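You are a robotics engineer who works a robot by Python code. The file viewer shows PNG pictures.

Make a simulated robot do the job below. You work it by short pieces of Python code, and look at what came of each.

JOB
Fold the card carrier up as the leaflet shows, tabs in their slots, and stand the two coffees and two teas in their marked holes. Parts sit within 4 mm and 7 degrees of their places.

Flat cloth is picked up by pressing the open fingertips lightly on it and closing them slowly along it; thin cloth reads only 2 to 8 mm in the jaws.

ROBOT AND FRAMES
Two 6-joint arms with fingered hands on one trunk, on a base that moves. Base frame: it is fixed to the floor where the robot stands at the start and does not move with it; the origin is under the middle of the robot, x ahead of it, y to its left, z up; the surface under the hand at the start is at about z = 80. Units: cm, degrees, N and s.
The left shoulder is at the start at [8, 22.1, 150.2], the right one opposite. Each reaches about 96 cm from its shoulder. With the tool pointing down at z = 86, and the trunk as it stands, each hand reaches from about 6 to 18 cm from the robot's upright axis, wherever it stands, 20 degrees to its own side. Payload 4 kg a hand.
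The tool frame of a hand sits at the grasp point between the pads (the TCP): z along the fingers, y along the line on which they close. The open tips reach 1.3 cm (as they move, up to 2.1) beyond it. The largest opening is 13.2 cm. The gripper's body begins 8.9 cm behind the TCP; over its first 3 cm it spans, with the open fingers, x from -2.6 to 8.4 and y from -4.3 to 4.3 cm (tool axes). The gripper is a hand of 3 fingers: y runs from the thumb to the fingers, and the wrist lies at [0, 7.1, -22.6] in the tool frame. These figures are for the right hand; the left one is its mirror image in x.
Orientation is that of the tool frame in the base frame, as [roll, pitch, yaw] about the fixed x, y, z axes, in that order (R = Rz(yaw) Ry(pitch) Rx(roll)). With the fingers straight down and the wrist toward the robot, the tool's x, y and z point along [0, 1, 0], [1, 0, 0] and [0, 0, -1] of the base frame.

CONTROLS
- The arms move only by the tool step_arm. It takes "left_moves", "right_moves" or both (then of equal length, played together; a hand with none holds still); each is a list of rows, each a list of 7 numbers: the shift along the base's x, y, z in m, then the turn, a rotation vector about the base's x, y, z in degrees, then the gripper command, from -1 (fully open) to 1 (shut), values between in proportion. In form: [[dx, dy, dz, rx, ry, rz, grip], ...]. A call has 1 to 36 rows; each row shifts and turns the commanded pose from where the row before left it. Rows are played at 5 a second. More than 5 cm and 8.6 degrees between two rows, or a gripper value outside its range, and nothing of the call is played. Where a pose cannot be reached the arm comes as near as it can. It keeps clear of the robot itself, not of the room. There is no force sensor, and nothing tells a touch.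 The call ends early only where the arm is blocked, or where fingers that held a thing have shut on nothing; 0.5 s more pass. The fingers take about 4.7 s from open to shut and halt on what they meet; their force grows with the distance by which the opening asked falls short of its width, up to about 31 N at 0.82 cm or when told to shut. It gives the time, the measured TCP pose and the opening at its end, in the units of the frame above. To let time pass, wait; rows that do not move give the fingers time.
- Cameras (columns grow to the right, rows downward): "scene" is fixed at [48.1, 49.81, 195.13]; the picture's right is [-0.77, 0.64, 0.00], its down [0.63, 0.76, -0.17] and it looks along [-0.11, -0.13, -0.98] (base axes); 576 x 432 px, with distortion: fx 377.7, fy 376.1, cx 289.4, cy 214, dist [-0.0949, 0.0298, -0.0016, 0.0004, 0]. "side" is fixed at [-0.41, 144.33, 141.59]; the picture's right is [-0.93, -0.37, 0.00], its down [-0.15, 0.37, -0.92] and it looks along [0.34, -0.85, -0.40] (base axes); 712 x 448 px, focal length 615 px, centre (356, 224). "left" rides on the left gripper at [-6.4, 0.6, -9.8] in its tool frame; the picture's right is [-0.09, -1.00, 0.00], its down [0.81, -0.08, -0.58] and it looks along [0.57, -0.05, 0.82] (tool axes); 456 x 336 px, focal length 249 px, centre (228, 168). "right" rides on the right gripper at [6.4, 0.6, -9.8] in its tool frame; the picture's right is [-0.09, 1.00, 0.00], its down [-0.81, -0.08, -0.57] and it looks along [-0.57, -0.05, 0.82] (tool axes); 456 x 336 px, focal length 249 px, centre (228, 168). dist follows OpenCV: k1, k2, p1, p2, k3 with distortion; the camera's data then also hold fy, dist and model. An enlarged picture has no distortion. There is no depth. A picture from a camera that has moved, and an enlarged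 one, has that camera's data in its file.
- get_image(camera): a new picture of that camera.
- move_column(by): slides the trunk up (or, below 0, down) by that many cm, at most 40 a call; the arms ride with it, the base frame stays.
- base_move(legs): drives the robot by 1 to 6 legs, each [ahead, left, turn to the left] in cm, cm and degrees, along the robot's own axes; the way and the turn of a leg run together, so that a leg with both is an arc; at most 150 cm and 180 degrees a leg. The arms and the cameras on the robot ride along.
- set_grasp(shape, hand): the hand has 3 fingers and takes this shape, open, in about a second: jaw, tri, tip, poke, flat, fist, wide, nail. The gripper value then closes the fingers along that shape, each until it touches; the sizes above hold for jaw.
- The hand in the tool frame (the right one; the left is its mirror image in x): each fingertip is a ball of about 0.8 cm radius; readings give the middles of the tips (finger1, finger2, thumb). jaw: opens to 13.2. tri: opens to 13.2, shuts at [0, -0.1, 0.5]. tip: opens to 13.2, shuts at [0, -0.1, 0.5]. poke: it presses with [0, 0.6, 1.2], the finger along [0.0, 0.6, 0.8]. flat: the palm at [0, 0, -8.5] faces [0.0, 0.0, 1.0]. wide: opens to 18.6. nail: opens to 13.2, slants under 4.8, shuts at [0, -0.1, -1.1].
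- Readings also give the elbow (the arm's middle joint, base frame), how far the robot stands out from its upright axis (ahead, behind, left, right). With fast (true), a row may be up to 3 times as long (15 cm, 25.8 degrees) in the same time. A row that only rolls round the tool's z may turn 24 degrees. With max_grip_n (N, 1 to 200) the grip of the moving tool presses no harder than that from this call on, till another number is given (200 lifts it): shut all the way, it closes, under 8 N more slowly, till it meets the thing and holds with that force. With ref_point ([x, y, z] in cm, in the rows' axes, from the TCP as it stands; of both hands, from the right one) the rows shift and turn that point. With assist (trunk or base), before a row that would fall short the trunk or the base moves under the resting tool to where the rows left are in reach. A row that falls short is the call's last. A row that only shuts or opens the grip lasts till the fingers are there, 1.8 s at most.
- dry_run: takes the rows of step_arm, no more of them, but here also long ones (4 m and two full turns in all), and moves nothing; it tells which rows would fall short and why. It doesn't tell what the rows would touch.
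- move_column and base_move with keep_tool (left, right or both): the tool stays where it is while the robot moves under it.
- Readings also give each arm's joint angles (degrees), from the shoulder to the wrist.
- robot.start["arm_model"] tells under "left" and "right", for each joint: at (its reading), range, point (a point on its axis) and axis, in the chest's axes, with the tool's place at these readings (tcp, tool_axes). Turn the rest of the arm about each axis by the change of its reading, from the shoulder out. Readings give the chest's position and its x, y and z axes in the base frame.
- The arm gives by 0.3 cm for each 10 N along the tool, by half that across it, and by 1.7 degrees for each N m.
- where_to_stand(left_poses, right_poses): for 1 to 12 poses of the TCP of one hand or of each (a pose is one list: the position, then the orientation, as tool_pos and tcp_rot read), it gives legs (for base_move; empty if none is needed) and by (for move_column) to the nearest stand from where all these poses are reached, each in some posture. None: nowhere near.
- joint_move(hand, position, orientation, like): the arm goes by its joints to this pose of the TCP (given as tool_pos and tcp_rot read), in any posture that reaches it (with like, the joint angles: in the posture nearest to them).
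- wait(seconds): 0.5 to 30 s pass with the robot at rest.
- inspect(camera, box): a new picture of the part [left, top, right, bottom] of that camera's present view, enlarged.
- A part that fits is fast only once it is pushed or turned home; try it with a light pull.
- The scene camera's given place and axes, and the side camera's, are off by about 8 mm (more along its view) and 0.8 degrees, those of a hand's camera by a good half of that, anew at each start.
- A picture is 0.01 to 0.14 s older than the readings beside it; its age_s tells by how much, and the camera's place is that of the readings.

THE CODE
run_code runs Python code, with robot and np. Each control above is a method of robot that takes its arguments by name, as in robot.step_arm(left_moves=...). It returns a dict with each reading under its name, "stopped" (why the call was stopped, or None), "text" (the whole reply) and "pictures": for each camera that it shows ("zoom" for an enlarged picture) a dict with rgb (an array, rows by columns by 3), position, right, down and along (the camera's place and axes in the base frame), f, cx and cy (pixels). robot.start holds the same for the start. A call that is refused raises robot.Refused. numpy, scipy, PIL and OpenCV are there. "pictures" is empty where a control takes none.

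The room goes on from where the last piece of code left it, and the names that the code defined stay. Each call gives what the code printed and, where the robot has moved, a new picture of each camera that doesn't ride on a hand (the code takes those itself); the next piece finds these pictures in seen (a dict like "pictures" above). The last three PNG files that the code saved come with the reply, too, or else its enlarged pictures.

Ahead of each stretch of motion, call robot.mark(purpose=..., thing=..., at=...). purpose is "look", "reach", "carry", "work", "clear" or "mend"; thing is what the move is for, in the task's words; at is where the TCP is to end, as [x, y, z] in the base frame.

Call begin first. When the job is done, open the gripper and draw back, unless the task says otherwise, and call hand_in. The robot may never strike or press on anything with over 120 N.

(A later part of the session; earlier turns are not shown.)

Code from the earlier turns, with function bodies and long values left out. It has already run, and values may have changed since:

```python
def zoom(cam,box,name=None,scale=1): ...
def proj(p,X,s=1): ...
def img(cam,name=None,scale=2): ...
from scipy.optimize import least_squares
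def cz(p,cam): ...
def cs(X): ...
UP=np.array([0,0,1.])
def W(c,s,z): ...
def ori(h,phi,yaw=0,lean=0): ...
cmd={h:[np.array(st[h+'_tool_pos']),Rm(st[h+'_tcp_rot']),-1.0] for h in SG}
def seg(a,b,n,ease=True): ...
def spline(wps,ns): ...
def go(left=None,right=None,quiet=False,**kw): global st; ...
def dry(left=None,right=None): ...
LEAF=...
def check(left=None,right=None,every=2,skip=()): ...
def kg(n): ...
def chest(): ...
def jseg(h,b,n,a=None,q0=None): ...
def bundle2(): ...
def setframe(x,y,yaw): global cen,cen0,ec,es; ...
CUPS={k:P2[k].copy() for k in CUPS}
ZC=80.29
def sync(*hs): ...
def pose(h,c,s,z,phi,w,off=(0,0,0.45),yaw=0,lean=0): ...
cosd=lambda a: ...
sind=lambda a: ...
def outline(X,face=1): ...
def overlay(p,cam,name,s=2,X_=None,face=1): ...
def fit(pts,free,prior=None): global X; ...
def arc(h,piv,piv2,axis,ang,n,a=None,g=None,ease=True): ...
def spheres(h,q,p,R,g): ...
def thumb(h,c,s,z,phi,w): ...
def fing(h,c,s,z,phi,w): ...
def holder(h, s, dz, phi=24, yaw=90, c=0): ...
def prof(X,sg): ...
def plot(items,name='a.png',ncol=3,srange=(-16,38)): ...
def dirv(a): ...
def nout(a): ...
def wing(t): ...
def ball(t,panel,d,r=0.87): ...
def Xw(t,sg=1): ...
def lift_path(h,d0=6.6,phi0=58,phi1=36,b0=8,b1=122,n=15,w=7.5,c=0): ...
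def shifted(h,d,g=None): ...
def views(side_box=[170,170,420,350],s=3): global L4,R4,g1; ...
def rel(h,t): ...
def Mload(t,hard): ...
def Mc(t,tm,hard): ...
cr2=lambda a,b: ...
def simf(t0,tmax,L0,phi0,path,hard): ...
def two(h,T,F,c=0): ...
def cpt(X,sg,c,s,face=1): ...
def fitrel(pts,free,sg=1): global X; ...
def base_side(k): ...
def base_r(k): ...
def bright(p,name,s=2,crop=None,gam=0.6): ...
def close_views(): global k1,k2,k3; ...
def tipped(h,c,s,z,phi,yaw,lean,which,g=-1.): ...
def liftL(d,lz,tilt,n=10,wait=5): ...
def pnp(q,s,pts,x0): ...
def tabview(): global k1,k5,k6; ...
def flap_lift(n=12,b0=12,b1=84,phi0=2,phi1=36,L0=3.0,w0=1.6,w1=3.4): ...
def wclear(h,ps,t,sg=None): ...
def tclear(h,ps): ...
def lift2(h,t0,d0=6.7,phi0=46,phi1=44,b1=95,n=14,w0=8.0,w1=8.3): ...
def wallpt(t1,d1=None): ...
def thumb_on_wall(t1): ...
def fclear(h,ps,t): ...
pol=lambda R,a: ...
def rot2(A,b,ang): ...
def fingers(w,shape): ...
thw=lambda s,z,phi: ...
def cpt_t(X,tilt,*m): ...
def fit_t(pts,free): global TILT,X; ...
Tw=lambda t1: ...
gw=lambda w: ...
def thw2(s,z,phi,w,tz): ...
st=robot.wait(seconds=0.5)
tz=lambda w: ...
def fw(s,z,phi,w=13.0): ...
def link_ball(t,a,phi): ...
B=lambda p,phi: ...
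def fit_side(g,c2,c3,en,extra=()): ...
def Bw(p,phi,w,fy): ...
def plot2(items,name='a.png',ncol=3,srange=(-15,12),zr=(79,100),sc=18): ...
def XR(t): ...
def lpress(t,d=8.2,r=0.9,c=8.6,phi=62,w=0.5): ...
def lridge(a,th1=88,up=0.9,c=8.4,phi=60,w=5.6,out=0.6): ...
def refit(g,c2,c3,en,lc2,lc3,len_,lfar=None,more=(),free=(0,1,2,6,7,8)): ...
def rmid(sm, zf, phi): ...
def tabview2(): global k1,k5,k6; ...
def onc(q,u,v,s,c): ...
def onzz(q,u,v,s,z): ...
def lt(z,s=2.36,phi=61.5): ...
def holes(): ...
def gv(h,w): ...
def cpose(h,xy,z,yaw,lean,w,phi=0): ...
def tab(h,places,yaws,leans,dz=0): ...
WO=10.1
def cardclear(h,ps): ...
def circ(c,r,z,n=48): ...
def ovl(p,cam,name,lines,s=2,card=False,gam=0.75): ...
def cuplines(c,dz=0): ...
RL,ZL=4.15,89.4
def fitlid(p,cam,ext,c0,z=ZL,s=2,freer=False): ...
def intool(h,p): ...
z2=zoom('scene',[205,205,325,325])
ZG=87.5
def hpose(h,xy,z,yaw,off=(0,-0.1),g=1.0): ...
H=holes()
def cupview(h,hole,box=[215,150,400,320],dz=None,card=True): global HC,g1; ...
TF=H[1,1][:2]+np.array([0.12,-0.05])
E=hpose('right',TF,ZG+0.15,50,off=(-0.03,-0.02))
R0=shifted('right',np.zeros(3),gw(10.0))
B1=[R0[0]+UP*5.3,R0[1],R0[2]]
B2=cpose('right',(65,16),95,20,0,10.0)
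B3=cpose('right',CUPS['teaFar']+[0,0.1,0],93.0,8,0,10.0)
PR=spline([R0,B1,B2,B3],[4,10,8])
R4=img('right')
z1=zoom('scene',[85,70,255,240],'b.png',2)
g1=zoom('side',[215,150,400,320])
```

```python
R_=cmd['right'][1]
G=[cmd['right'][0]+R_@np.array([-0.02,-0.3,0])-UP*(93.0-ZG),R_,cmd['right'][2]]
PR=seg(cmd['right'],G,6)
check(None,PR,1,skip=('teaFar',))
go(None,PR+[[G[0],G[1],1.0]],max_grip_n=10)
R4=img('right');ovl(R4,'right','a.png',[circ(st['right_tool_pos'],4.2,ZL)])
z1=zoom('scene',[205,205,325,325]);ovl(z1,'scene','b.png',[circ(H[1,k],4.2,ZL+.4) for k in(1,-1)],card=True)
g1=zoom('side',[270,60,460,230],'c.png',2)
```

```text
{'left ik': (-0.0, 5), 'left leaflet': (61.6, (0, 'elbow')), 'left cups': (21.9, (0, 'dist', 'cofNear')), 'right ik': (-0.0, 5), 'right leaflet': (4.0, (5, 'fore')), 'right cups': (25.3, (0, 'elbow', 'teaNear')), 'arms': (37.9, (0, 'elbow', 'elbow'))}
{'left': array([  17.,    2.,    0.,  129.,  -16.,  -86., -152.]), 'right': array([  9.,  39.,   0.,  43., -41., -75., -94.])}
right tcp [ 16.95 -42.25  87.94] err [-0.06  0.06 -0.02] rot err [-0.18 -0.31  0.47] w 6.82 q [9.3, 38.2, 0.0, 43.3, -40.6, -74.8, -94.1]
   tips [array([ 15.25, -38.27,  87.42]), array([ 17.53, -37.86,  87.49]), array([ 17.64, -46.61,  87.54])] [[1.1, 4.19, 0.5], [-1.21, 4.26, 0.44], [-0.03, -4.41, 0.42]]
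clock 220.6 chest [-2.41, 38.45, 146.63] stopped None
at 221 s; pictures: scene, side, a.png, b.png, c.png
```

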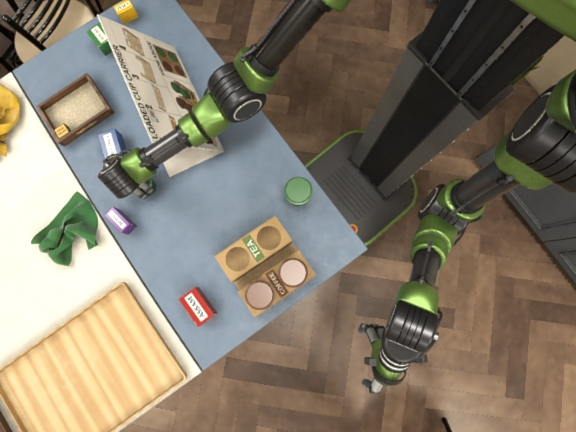

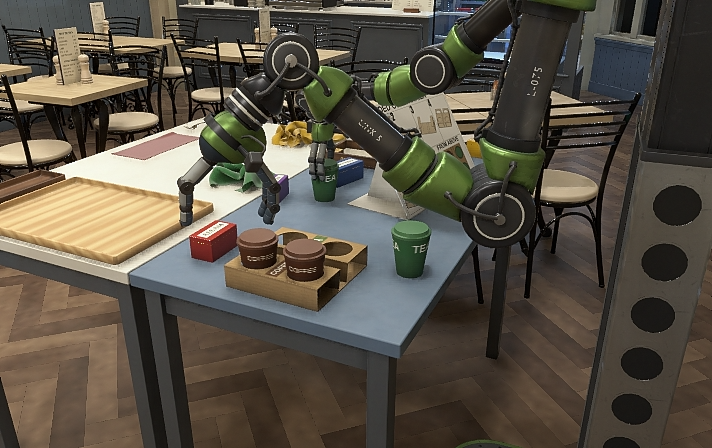

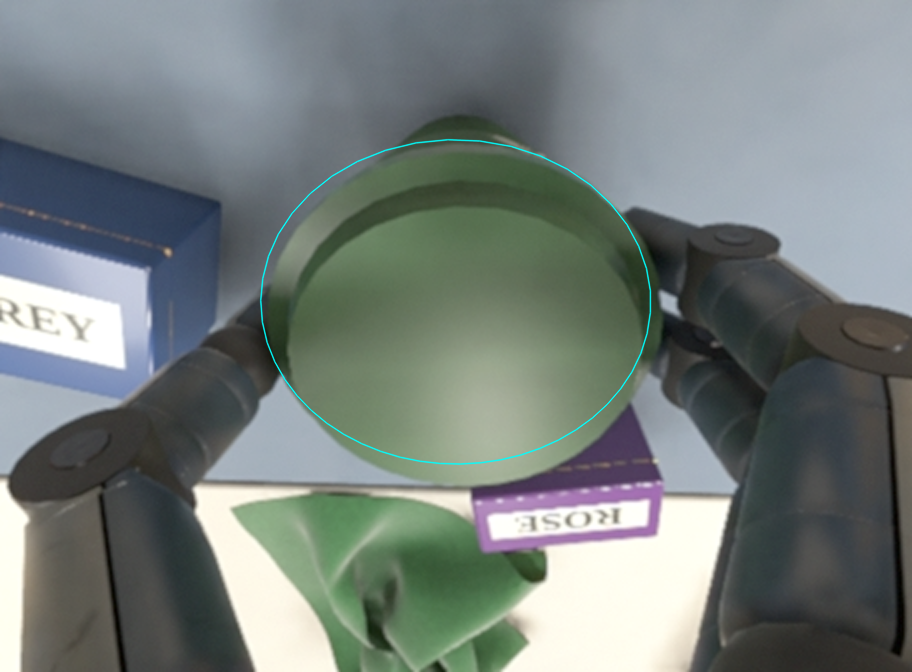

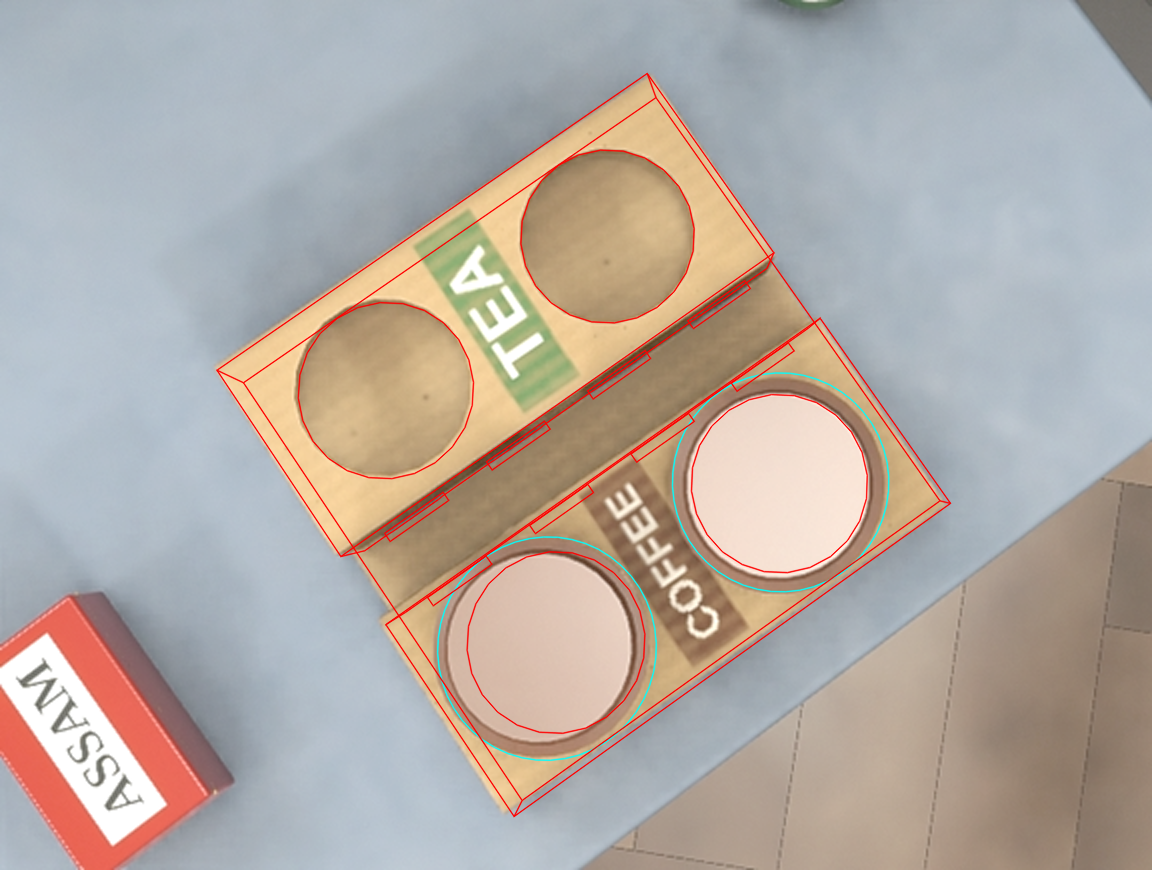

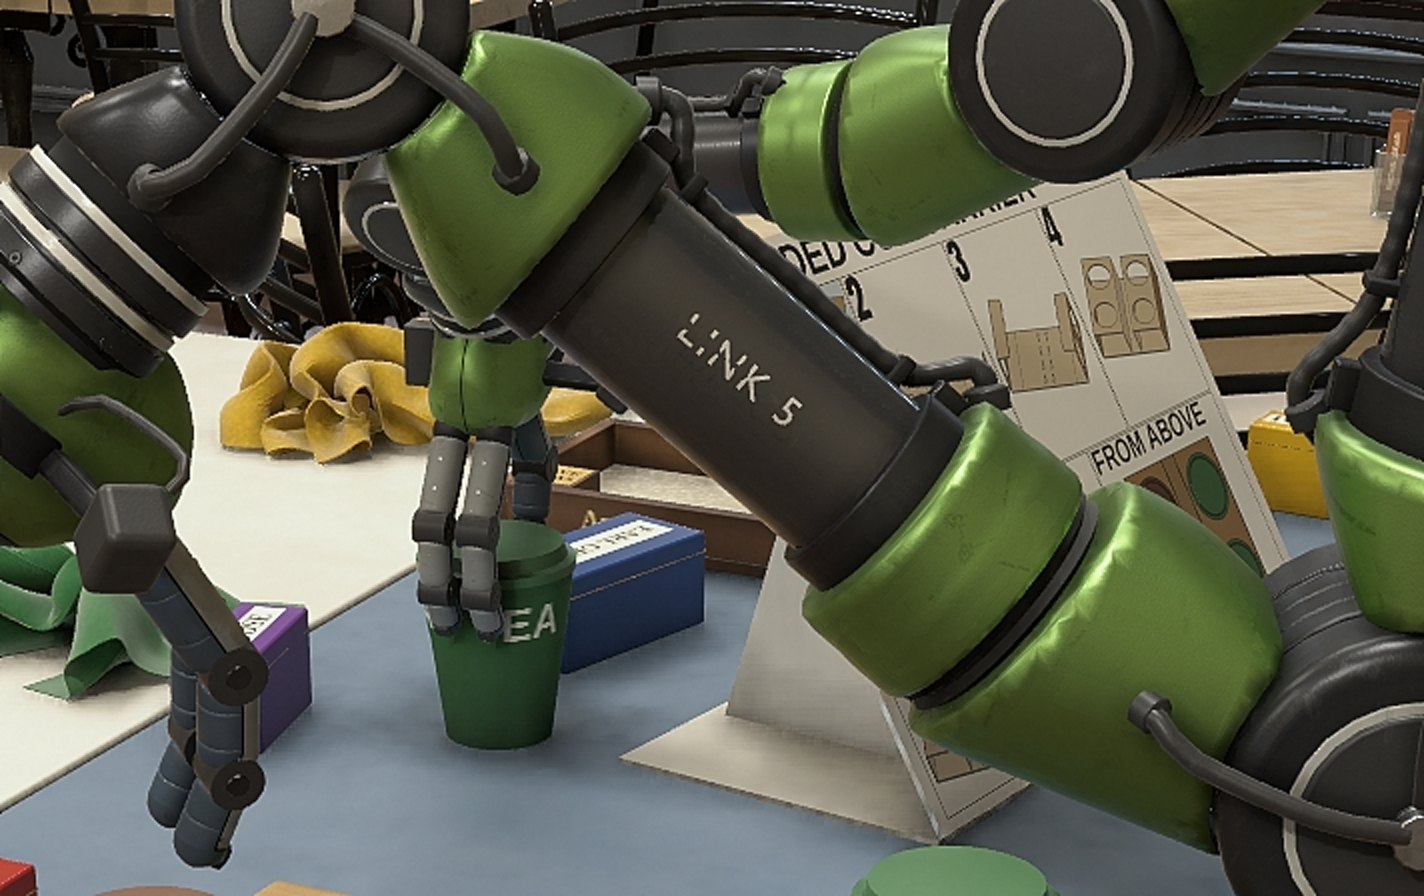

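```python
TR=H[-1,1][:2]+np.array([0.05,0]);OFFR=(-0.13,0.1)
R0=cmd['right'];E=hpose('right',TR,ZG+5.9,50,off=OFFR)
B1=[R0[0]+UP*3.5+np.array([0.4,1.2,0]),ori('right',0,10),1.0];B2=hpose('right',(64.5,16),ZG+7.5,28)
PR=spline([R0,B1,B2,E],[4,6,10])
check(None,PR,1,skip=('teaFar',));dry(None,PR)
check(None,[E,hpose('right',TR,ZG+0.15,50,g=gw(10))],1,skip=('teaFar',))
robot.mark(purpose='carry',thing='tea',at=[float(v) for v in hpose('right',TR,ZG+0.15,50,off=OFFR)[0]])
go(None,PR)
cupview('right',H[-1,1])
```

```text
{'left ik': (-0.0, 19), 'left leaflet': (61.6, (19, 'elbow')), 'left cups': (21.9, (0, 'dist', 'cofNear')), 'right ik': (-0.0, 19), 'right leaflet': (4.0, (5, 'cam')), 'right cups': (6.7, (19, 'dist', 'cofFar')), 'arms': (22.0, (19, 'elbow', 'elbow'))}
{'left': array([  17.,    1.,    0.,  129.,  -16.,  -86., -152.]), 'right': array([ -29.,   22.,    0.,   79.,  -38.,  -89., -110.])}
right 20 max step 3.333868110745087 3.0000000000000036
every row is in reach
right fingertips at the last pose, as now bent (base frame): [[52.4, 38.3, 93.4], [54.1, 40.0, 93.4], [59.3, 33.1, 93.6]]
{'left ik': (-0.0, 1), 'left leaflet': (61.6, (1, 'elbow')), 'left cups': (21.9, (0, 'dist', 'cofNear')), 'right ik': (-0.0, 1), 'right leaflet': (27.0, (1, 'cam')), 'right cups': (3.5, (1, 'mid', 'cofFar')), 'arms': (21.9, (1, 'elbow', 'elbow'))}
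{'left': array([  17.,    1.,    0.,  129.,  -16.,  -86., -152.]), 'right': array([ -29.,   22.,    0.,   70.,  -39.,  -81., -104.])}
right tcp [ 5.42 -6.24 93.97] err [-0.1   0.16  0.11] rot err [-0.07 -0.5   0.07] w 6.82 q [-28.7, 22.3, 0.0, 79.1, -38.3, -88.0, -109.9]
   tips [array([ 1.51, -4.4 , 93.44]), array([ 2.94, -2.58, 93.51]), array([ 8.83, -9.05, 93.58])] [[1.1, 4.19, 0.5], [-1.21, 4.26, 0.44], [-0.03, -4.41, 0.42]]
clock 225.8 chest [-2.59, 38.62, 146.69] stopped None
at 226 s; pictures: scene, side, a.png, b.png
```

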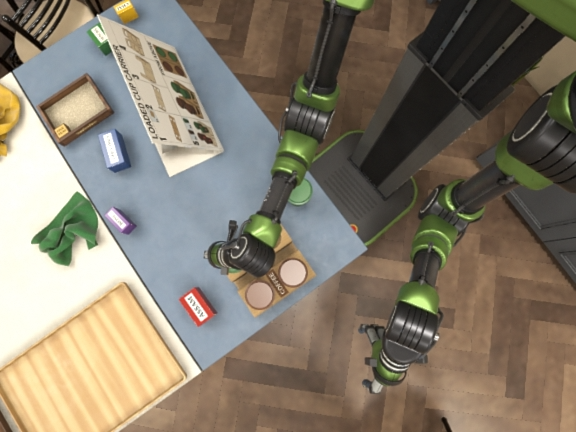

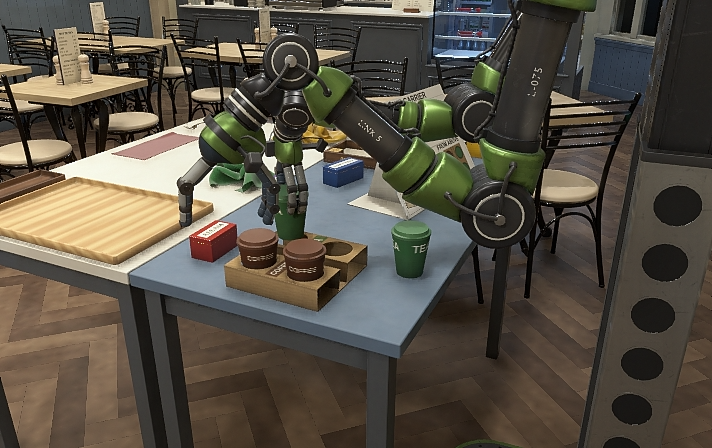

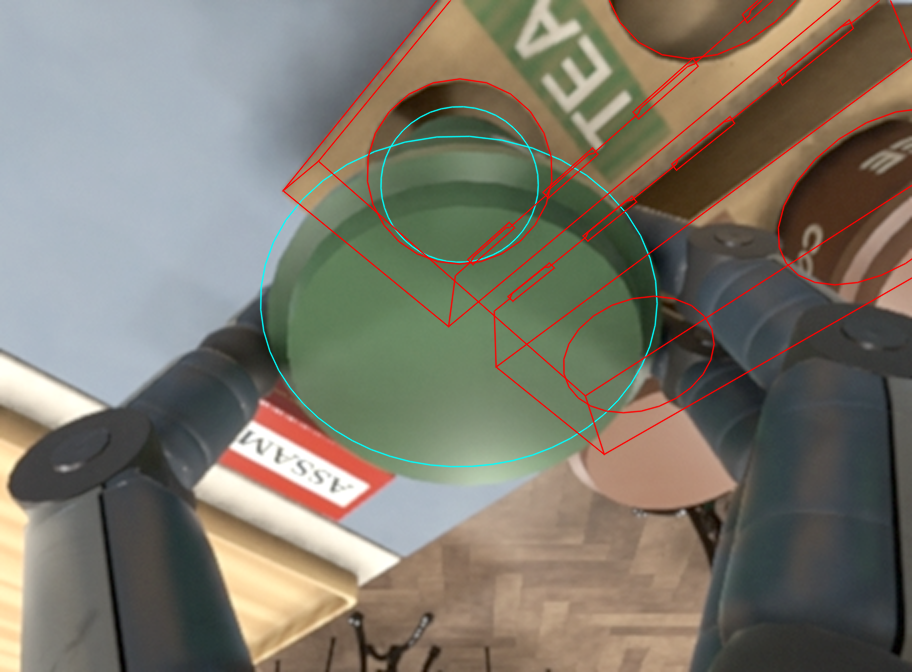

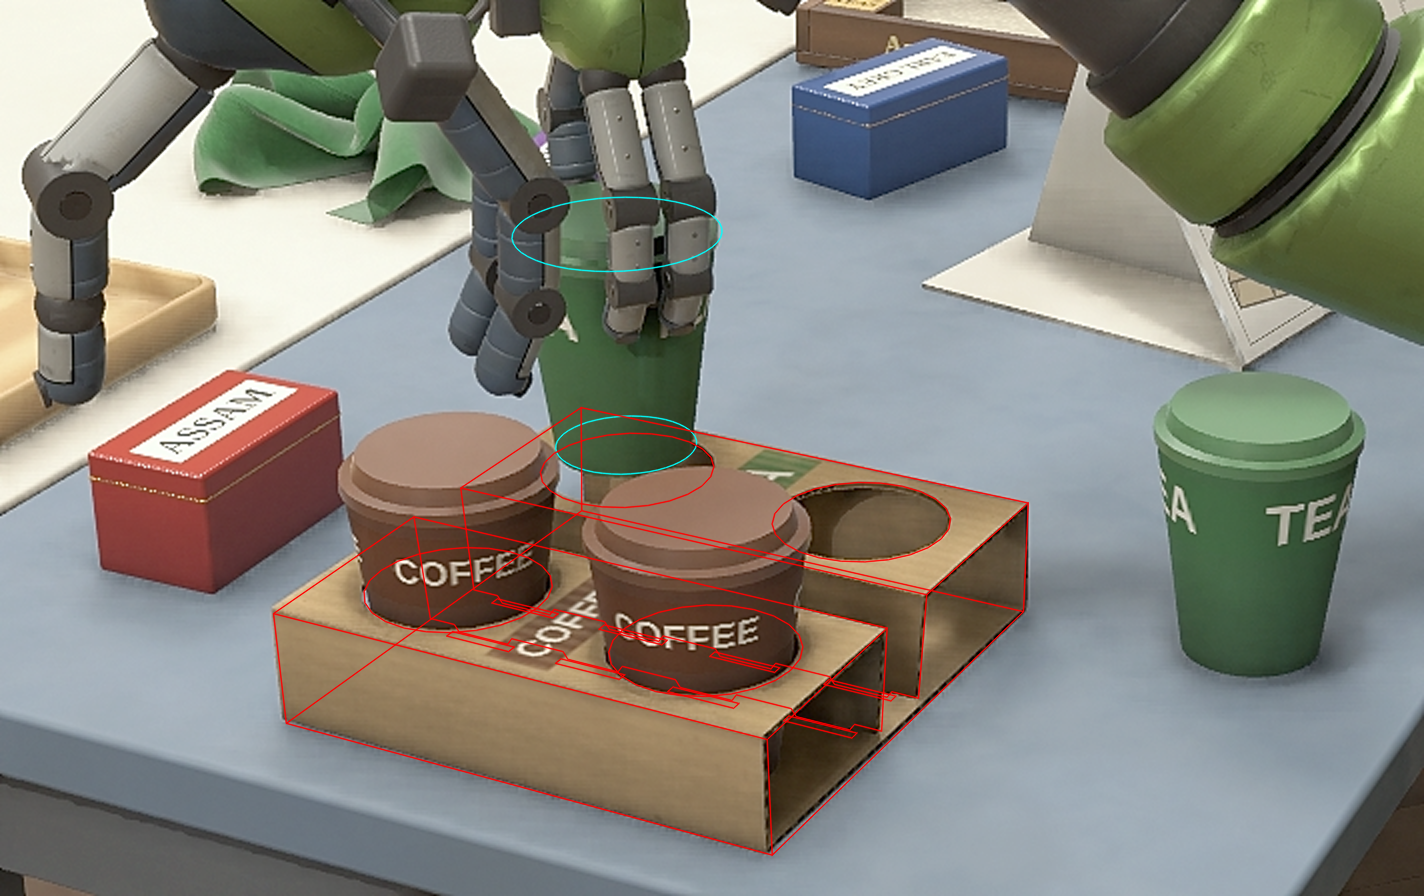

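```python
E=hpose('right',TR,ZG+0.15,50,off=(-0.25,0.12))
go(None,seg(cmd['right'],E,8))
cupview('right',H[-1,1],dz=0.22)
```

```text
right tcp [ 5.34 -6.51 88.33] err [-0.14 -0.    0.22] rot err [-0.07 -0.5   0.07] w 6.82 q [-28.5, 21.9, 0.0, 70.4, -38.8, -80.7, -104.3]
   tips [array([ 1.42, -4.66, 87.8 ]), array([ 2.85, -2.85, 87.87]), array([ 8.74, -9.32, 87.94])] [[1.1, 4.19, 0.5], [-1.21, 4.26, 0.44], [-0.03, -4.41, 0.42]]
clock 227.7 chest [-2.61, 38.61, 146.7] stopped None
at 228 s; pictures: scene, side, a.png, b.png
```

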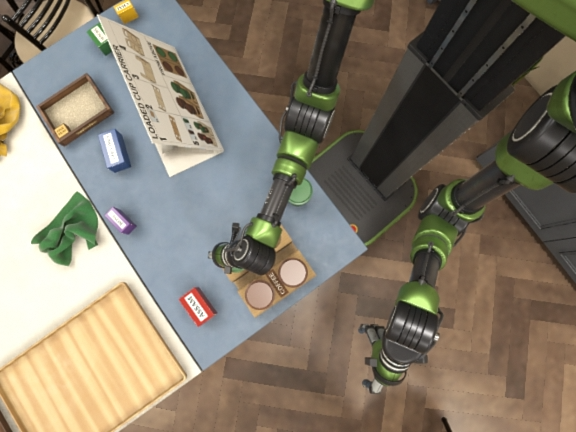

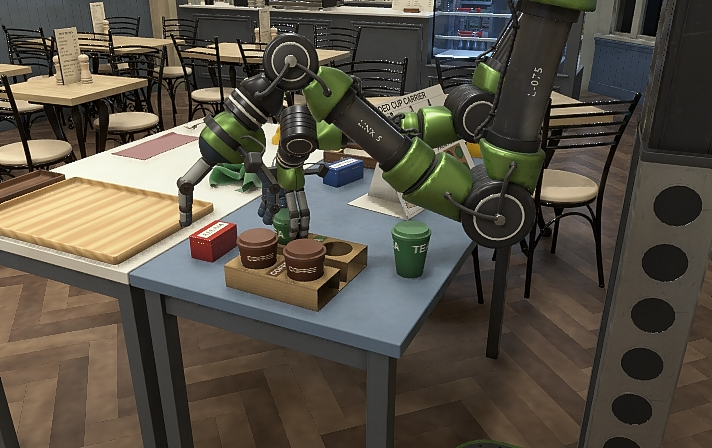

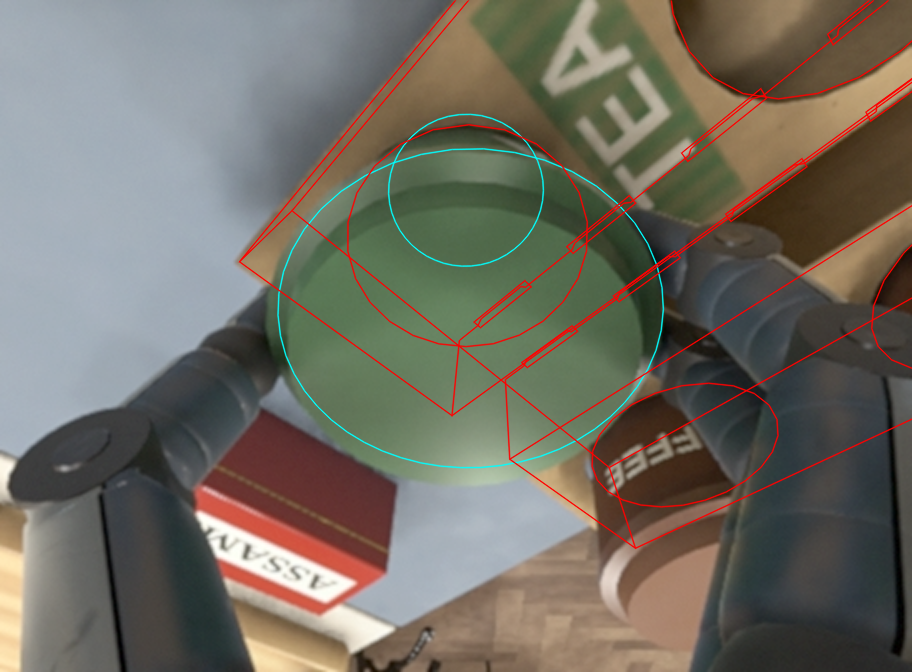

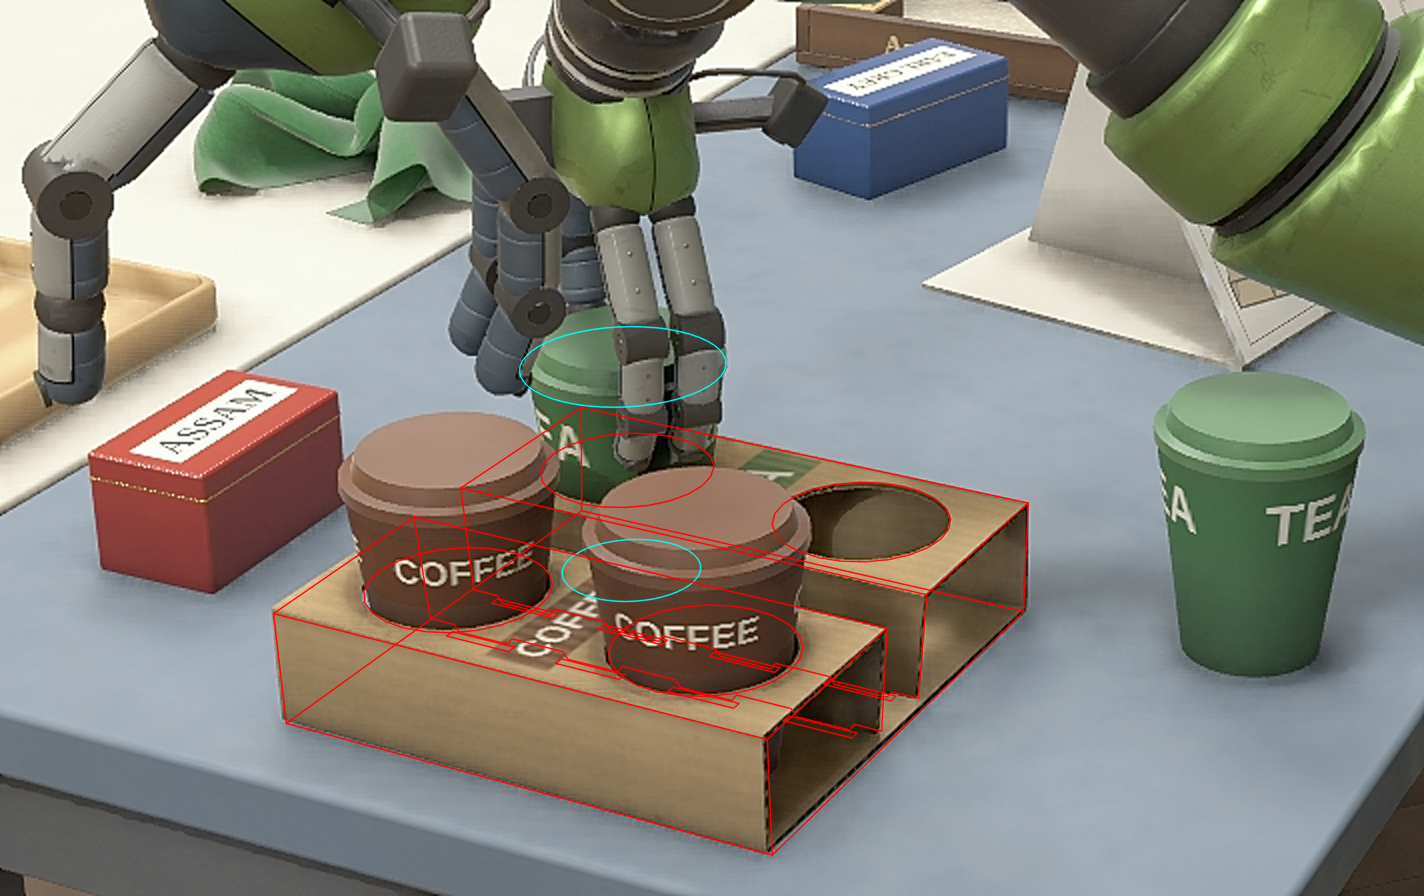

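```python
CUPS['teaFar']=np.r_[TR,90.7]
R0=shifted('right',np.zeros(3),gw(10.0))
B1=[R0[0]+UP*5.3,R0[1],R0[2]];B2=cpose('right',(44,34.6),94,55,0,10.0);B3=cpose('right',CUPS['teaNear']+[0.05,-0.05,0],93.0,60,0,10.0)
PR=spline([R0,B1,B2,B3],[4,5,7])
G=cpose('right',CUPS['teaNear'],ZG,60,0,10.0)
check(None,PR+[G],1);dry(None,PR+[G])
```

```text
{'left ik': (-0.0, 16), 'left leaflet': (61.7, (0, 'elbow')), 'left cups': (21.9, (0, 'dist', 'cofNear')), 'right ik': (-0.0, 16), 'right leaflet': (24.9, (16, 'dist')), 'right cups': (1.0, (1, 'dist', 'teaFar')), 'arms': (15.3, (16, 'elbow', 'wrist'))}
{'left': array([  17.,    2.,    0.,  129.,  -16.,  -86., -152.]), 'right': array([ -47.,  -16.,    0.,  114.,  -39.,  -91., -102.])}
right 17 max step 5.500454526673228 1.0000000000000084
every row is in reach
right fingertips at the last pose, as now bent (base frame): [[26.0, 34.1, 87.5], [27.4, 36.1, 87.5], [33.8, 30.2, 87.7]]
at 228 s; pictures: scene, side
```

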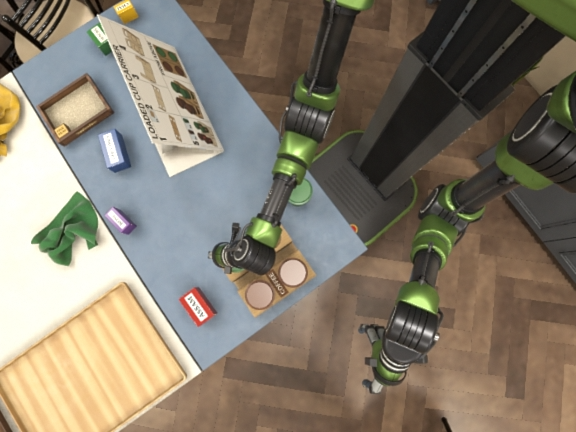

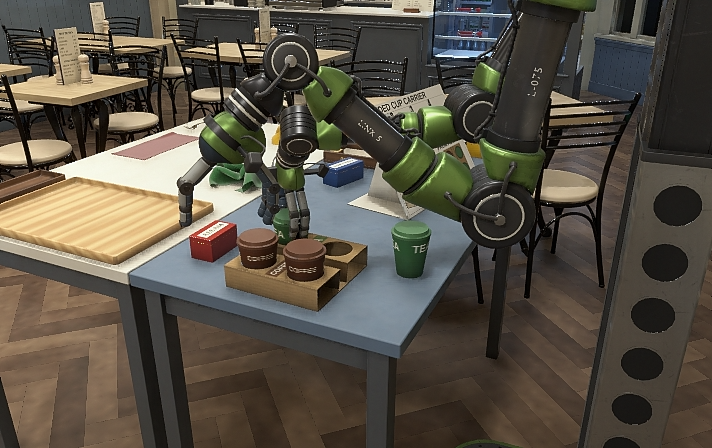

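```python
robot.mark(purpose='clear',thing='tea',at=[float(v) for v in B1[0]])
go(None,[R0])
assert st['right_gripper_width']>9.4
robot.mark(purpose='reach',thing='second tea',at=[float(v) for v in G[0]])
go(None,PR)
R4=img('right');ovl(R4,'right','a.png',[circ(st['right_tool_pos'],4.2,ZL)],card=True)
z1=zoom('scene',[205,205,325,325]);ovl(z1,'scene','b.png',[circ(H[k],4.1,ZL+.4) for k in((1,1),(1,-1),(-1,1))],card=True)
```

```text
right tcp [ 5.31 -6.44 88.24] err [-0.16  0.07  0.13] rot err [-0.21 -0.5   0.17] w 9.95 q [-28.4, 22.0, 0.0, 70.2, -38.9, -80.6, -104.2]
   tips [array([ 0.19, -3.68, 87.68]), array([ 1.63, -1.81, 87.74]), array([  9.81, -10.29,  87.87])] [[1.16, 5.7, 0.51], [-1.2, 5.8, 0.45], [0.07, -5.92, 0.42]]
clock 228.9 chest [-2.63, 38.62, 146.69] stopped None
right tcp [-20.13 -12.22  93.51] err [-0.08 -0.02  0.05] rot err [-0.37 -0.35 -0.03] w 9.96 q [-47.1, -14.9, 0.0, 122.1, -40.5, -97.8, -107.2]
   tips [array([-25.7 , -10.34,  92.93]), array([-24.54,  -8.28,  93.01]), array([-15.03, -15.24,  93.14])] [[1.16, 5.77, 0.53], [-1.2, 5.8, 0.45], [0.07, -5.92, 0.42]]
clock 232.8 chest [-2.76, 38.59, 146.84] stopped None
at 233 s; pictures: scene, side, a.png, b.png
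```

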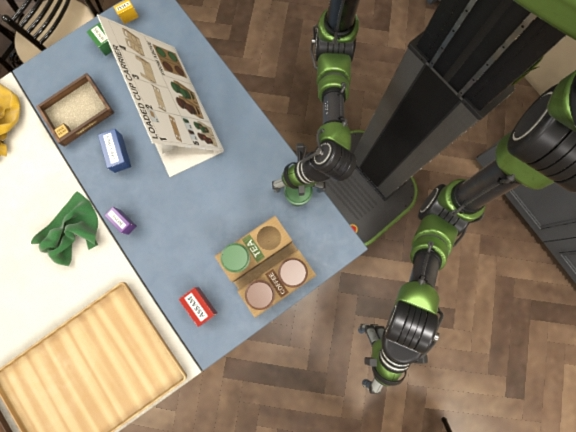

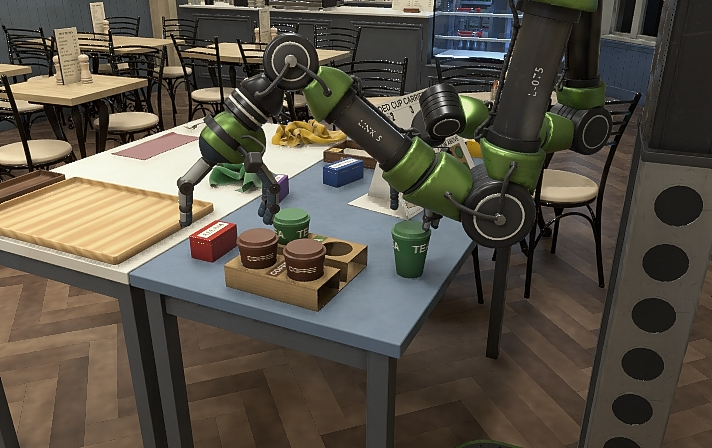

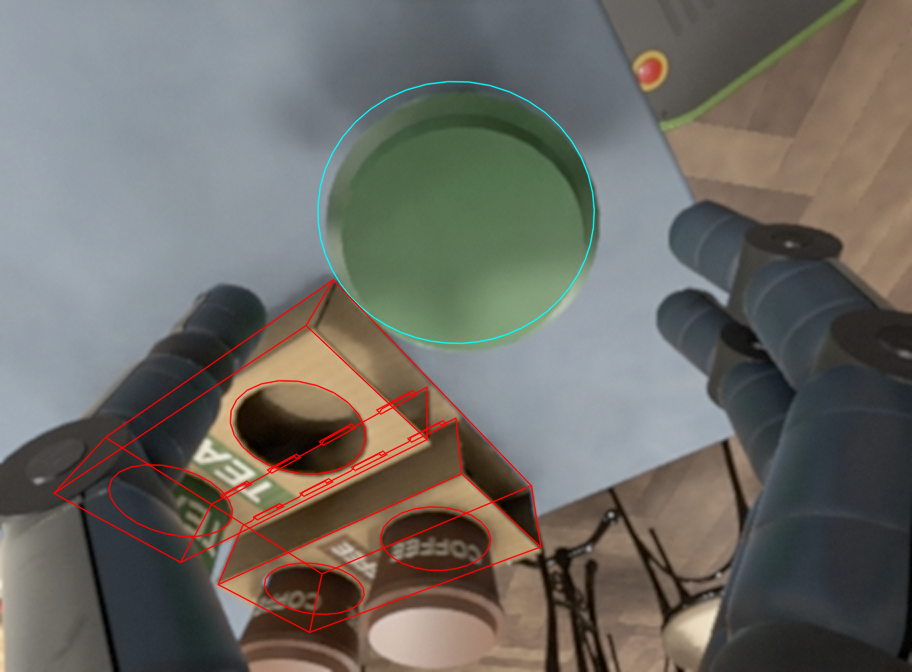

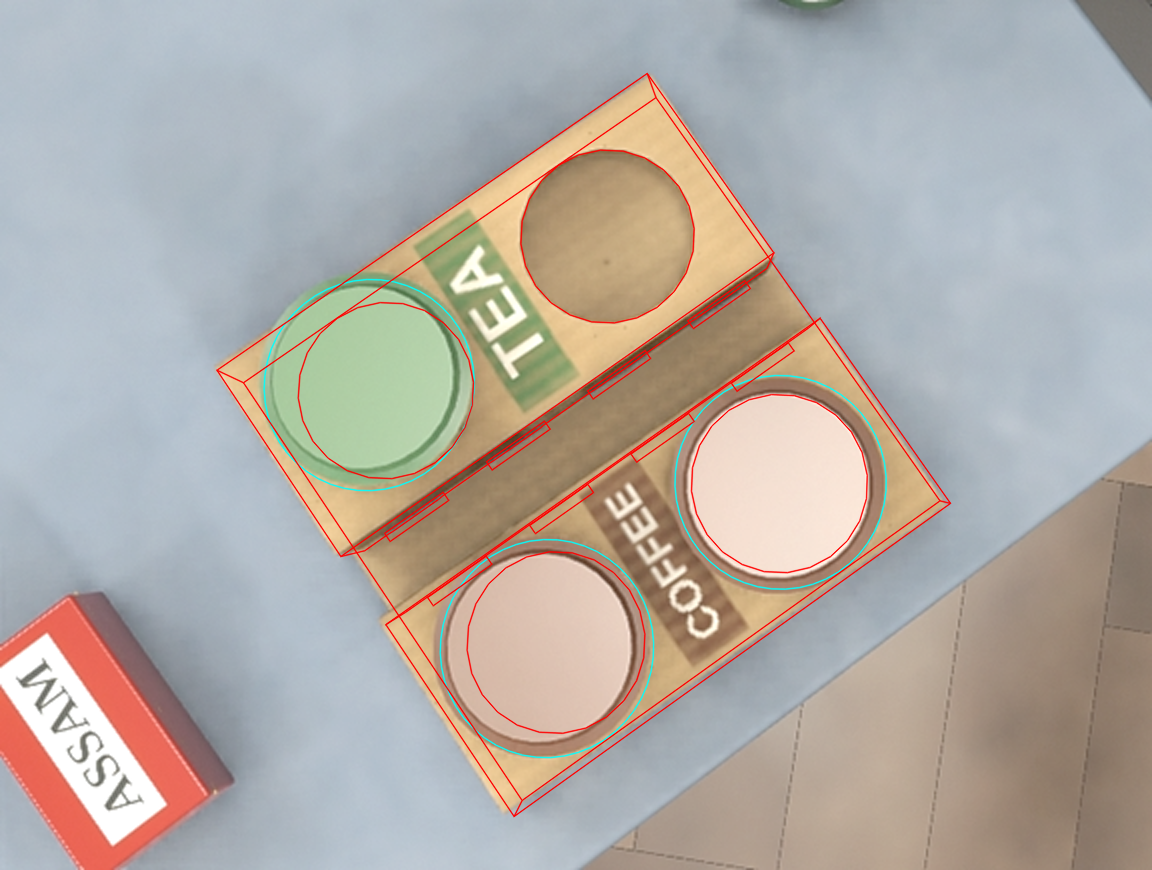

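```python
from scipy.ndimage import map_coordinates,gaussian_filter
def edgecircle(p,cam,c0,r0,z,dr=0.3,it=2):
    q=cz(p,cam);im=gaussian_filter(np.asarray(p['rgb']).astype(float),(0.7,0.7,0));c=np.array(c0[:2],float);r=r0
    for _ in range(it):
        P=[]
        for t in np.arange(0,360,4.):
            rs=np.linspace(r-dr,r+dr,41);pts=np.array([[c[0]+a*cosd(t),c[1]+a*sind(t),z] for a in rs]);uv=np.array([proj(q,a,1) for a in pts])
            v=np.array([map_coordinates(im[...,k],[uv[:,1],uv[:,0]],order=3,prefilter=False) for k in range(3)]);g=np.linalg.norm(np.gradient(v,axis=1),axis=0);P.append(pts[g.argmax(),:2])
        P=np.array(P);s_=least_squares(lambda x:np.linalg.norm(P-x[:2],axis=1)-x[2],[c[0],c[1],r],loss='cauchy',f_scale=0.04);c=s_.x[:2];r=s_.x[2];dr*=0.7
    return cs(np.r_[c,z])[:2],round(r,3),round(float(np.median(abs(s_.fun))),3)
np.set_printoptions(precision=3)
for k in H:
    print(k,'hole',edgecircle(z2,'scene',H[k],3.58,85.0),end=' ')
    if k!=(-1,-1): print('lid top',edgecircle(z1,'scene',H[k]+[0.05,-0.12,0],3.5,90.75,0.25))
    else: print('again',edgecircle(z1,'scene',H[k],3.58,85.0))
np.set_printoptions(precision=2)
z3=zoom('scene',[232,240,304,294]);bright(z3,'a.png')
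k1=zoom('side',[305,240,380,315]);ovl(k1,'side','b.png',[],card=True)
```

```text
(1, 1) hole (array([5.679, 5.858]), np.float64(3.591), 0.011) lid top (array([5.622, 5.883]), np.float64(3.496), 0.001)
(1, -1) hole (array([-5.322,  6.006]), np.float64(3.582), 0.011) lid top (array([-5.327,  6.108]), np.float64(3.501), 0.001)
(-1, 1) hole (array([ 5.522, -6.404]), np.float64(3.587), 0.011) lid top (array([ 5.442, -6.488]), np.float64(3.489), 0.004)
(-1, -1) hole (array([-5.475, -6.257]), np.float64(3.584), 0.011) again (array([-5.477, -6.26 ]), np.float64(3.585), 0.011)
at 233 s; pictures: a.png, b.png
```

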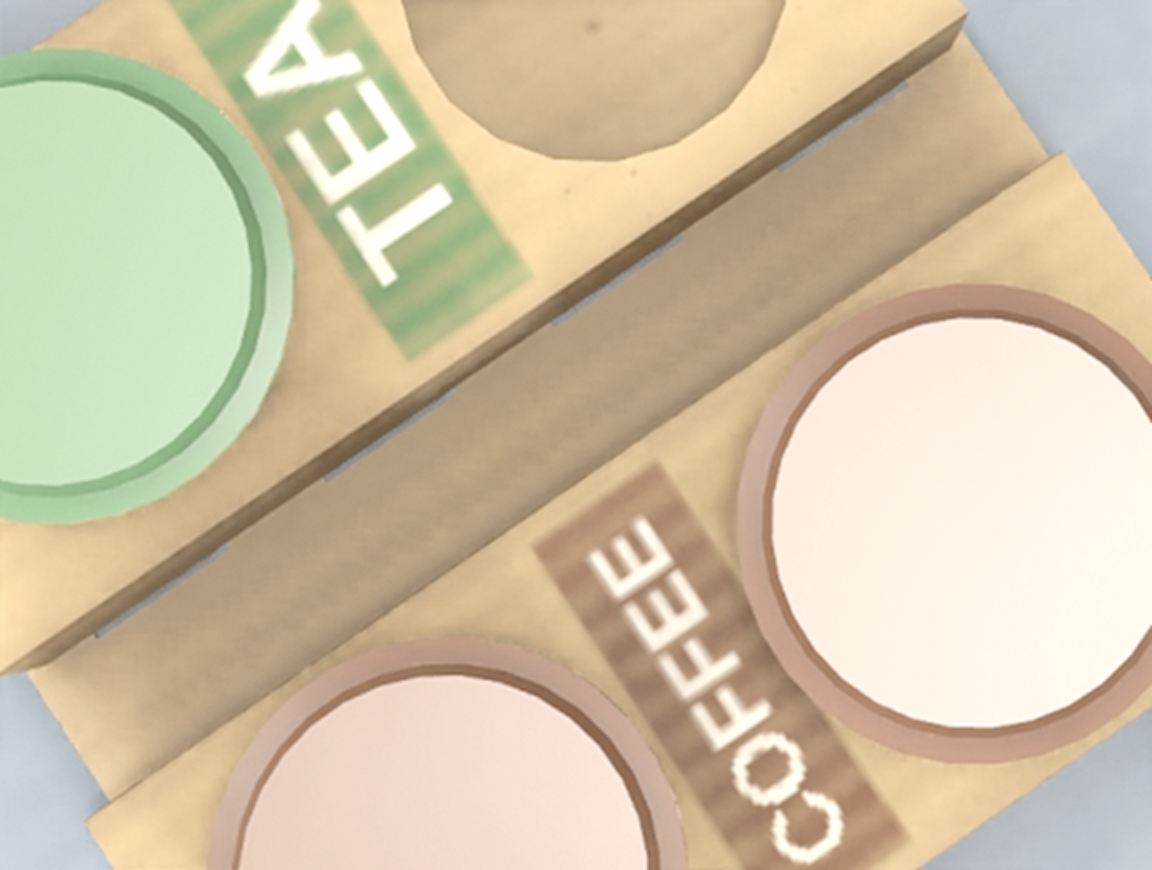

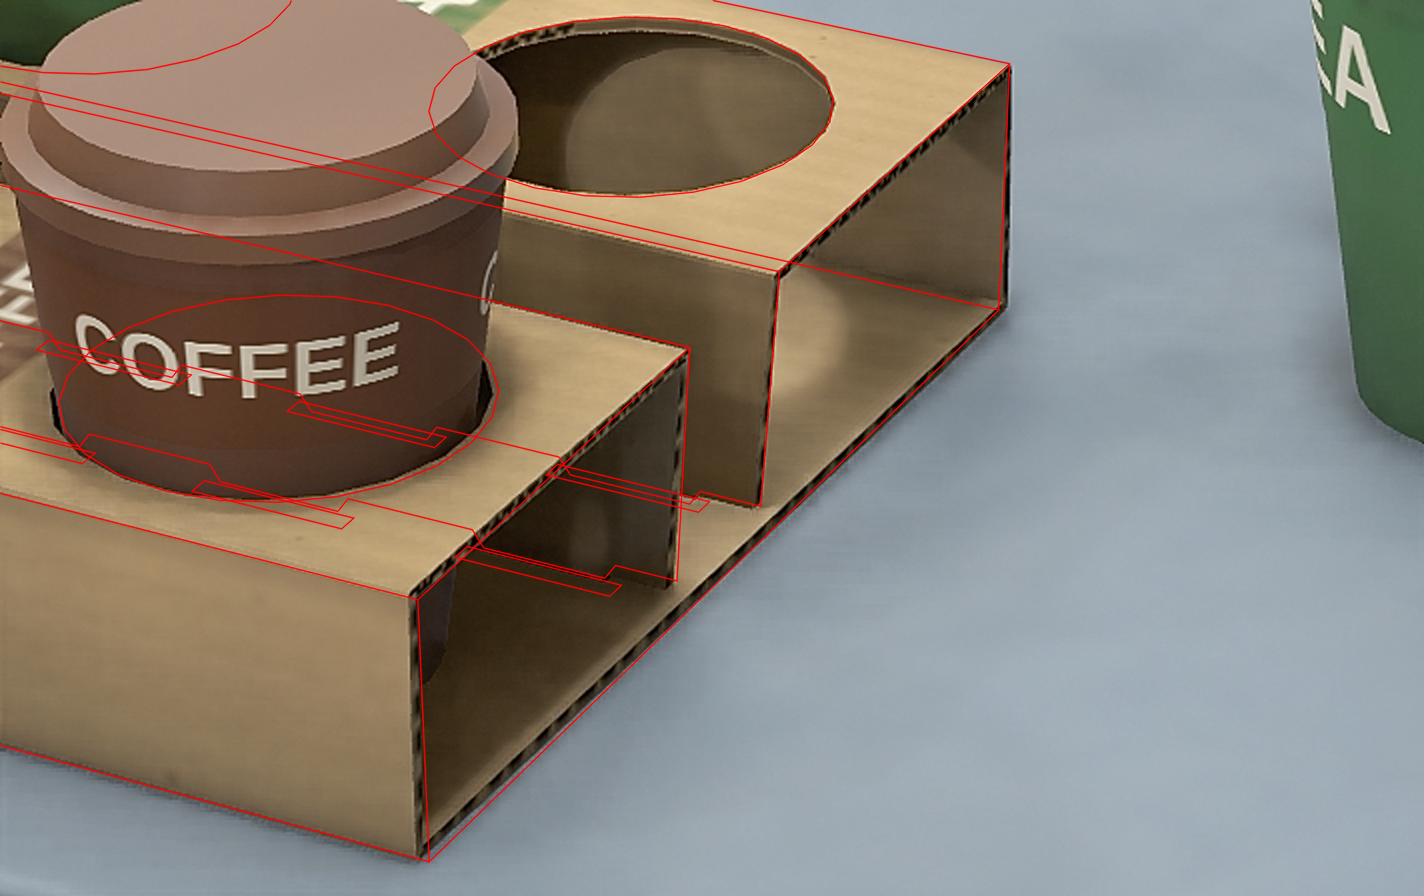

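```python
q3=cz(z3,'scene')
print('slot edge',onzz(q3,98,637,2,ZC),onzz(q3,907,87,2,ZC),'flap foot',onzz(q3,950,50,2,ZC),onzz(q3,46,664,2,ZC),'right top',onzz(q3,966,15,2,84.9),'left top',onzz(q3,1064,152,2,84.95),onzz(q3,87,821,2,84.95),'base edge',onzz(q3,1044,162,2,ZC),onzz(q3,108,803,2,ZC))
R_=cmd['right'][1]
G=[cmd['right'][0]+R_@np.array([-0.15,0.2,0])-UP*(93.0-ZG),R_,cmd['right'][2]]
PR=seg(cmd['right'],G,6)
go(None,PR+[[G[0],G[1],1.0]],max_grip_n=10)
R4=img('right');ovl(R4,'right','a.png',[circ(st['right_tool_pos'],4.2,ZL)])
```

```text
slot edge [ 9.34 -1.68 80.29] [-9.17 -1.4  80.29] flap foot [-10.26  -1.51  80.29] [10.43 -1.82 80.29] right top [-10.61  -1.54  84.9 ] left top [-10.63   1.56  84.95] [10.79  1.26 84.95] base edge [-10.49   1.29  80.29] [10.9   0.99 80.29]
right tcp [-20.15 -12.02  88.07] err [-0.01 -0.05  0.11] rot err [-0.31 -0.27 -0.03] w 6.87 q [-47.2, -15.6, 0.0, 113.5, -40.0, -90.9, -101.1]
   tips [array([-24.5 , -10.89,  87.5 ]), array([-23.12,  -8.91,  87.57]), array([-16.3 , -14.26,  87.68])] [[1.2, 4.33, 0.54], [-1.21, 4.13, 0.47], [0.01, -4.45, 0.42]]
clock 236.2 chest [-2.75, 38.57, 146.84] stopped None
at 236 s; pictures: scene, side, a.png
```

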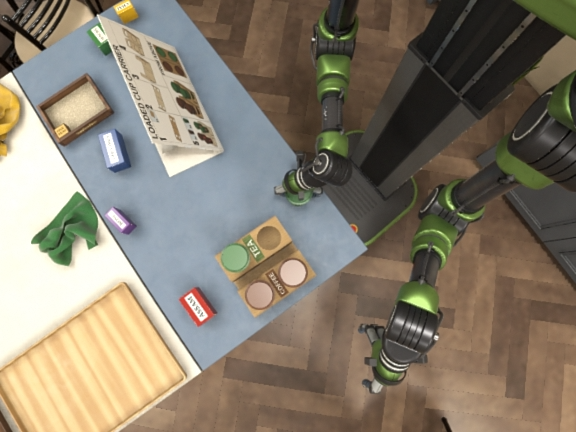

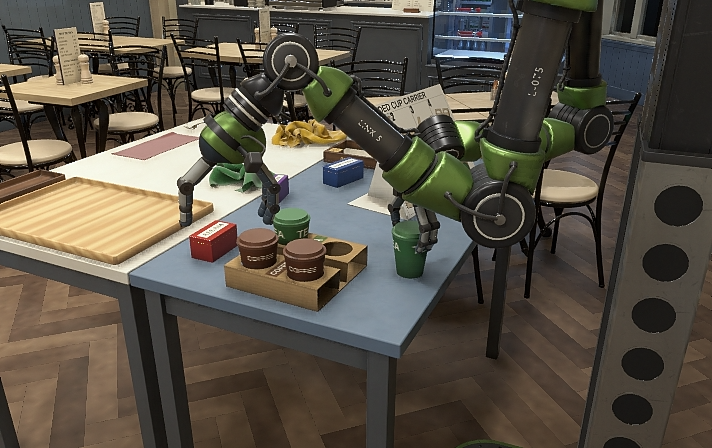

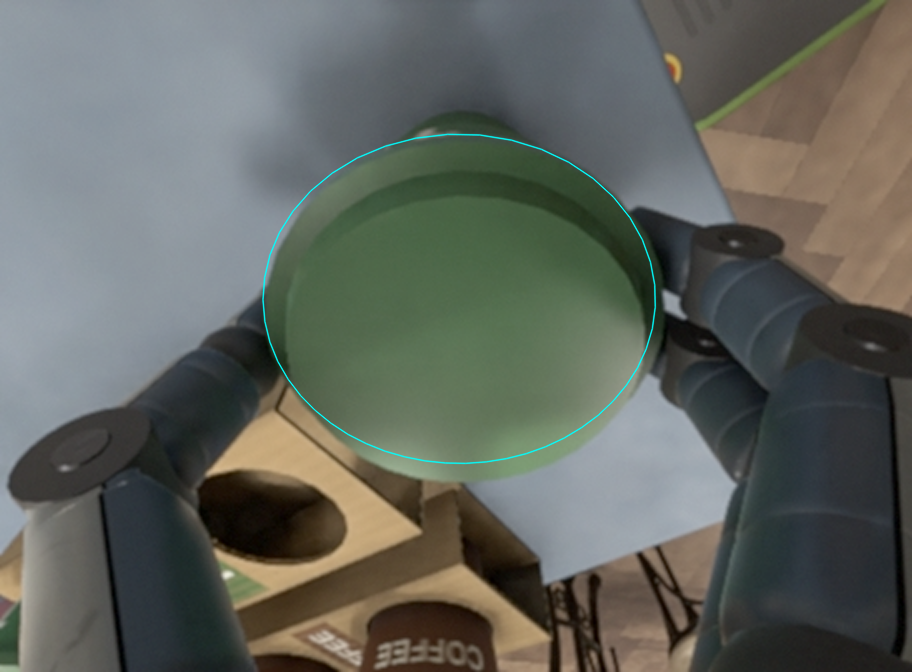

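```python
TN=W(-5.475,-6.25,0)[:2];OFFR=(0.12,0.03)
R0=cmd['right'];E=hpose('right',TN,ZG+5.9,52,off=OFFR)
B1=[R0[0]+UP*4.4+(E[0]-R0[0])*[.06,.06,0],ori('right',0,59),1.0];B2=[R0[0]+UP*7.0+(E[0]-R0[0])*[.45,.45,0],ori('right',0,56),1.0]
PR=spline([R0,B1,B2,E],[4,4,6])
check(None,PR+[hpose('right',TN,ZG+0.15,52,g=gw(10))],1,skip=('teaNear',));dry(None,PR);print(np.array([cs(p[0]) for p in PR]).round(1).tolist())
robot.mark(purpose='carry',thing='second tea',at=[float(v) for v in hpose('right',TN,ZG+0.15,52,off=OFFR)[0]])
go(None,PR)
cupview('right',TN)
```

```text
{'left ik': (-0.0, 14), 'left leaflet': (61.8, (0, 'elbow')), 'left cups': (21.9, (0, 'dist', 'cofNear')), 'right ik': (-0.0, 14), 'right leaflet': (27.1, (0, 'prox')), 'right cups': (2.4, (14, 'mid', 'teaFar')), 'arms': (15.1, (0, 'elbow', 'wrist'))}
{'left': array([  17.,    2.,    0.,  128.,  -16.,  -86., -152.]), 'right': array([ -37.,    8.,    0.,   89.,  -39.,  -89., -103.])}
right 14 max step 2.0078533200596604 0.7500000000000024
every row is in reach
right fingertips at the last pose, as now bent (base frame): [[41.3, 39.5, 93.4], [43.1, 41.1, 93.4], [48.5, 34.4, 93.6]]
[[-20.1, -11.9, 88.5], [-19.9, -11.9, 89.8], [-19.6, -11.8, 91.2], [-19.3, -11.6, 92.4], [-18.4, -11.3, 93.2], [-16.9, -10.7, 94.1], [-15.1, -10.0, 94.7], [-13.5, -9.4, 95.0], [-11.9, -8.7, 94.9], [-10.2, -8.0, 94.7], [-8.4, -7.4, 94.4], [-6.9, -6.8, 94.1], [-5.8, -6.3, 93.9], [-5.4, -6.2, 93.9]]
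right tcp [-5.28 -6.25 93.91] err [ 0.09 -0.08  0.05] rot err [-0.41 -0.44  0.17] w 6.87 q [-36.7, 8.7, 0.0, 98.2, -40.0, -95.9, -108.9]
   tips [array([-9.43, -4.54, 93.32]), array([-7.79, -2.76, 93.4 ]), array([-1.86, -8.84, 93.6 ])] [[1.2, 4.33, 0.54], [-1.21, 4.13, 0.47], [-0.05, -4.29, 0.35]]
clock 239.4 chest [-2.63, 38.59, 146.84] stopped None
at 239 s; pictures: scene, side, a.png, b.png
```

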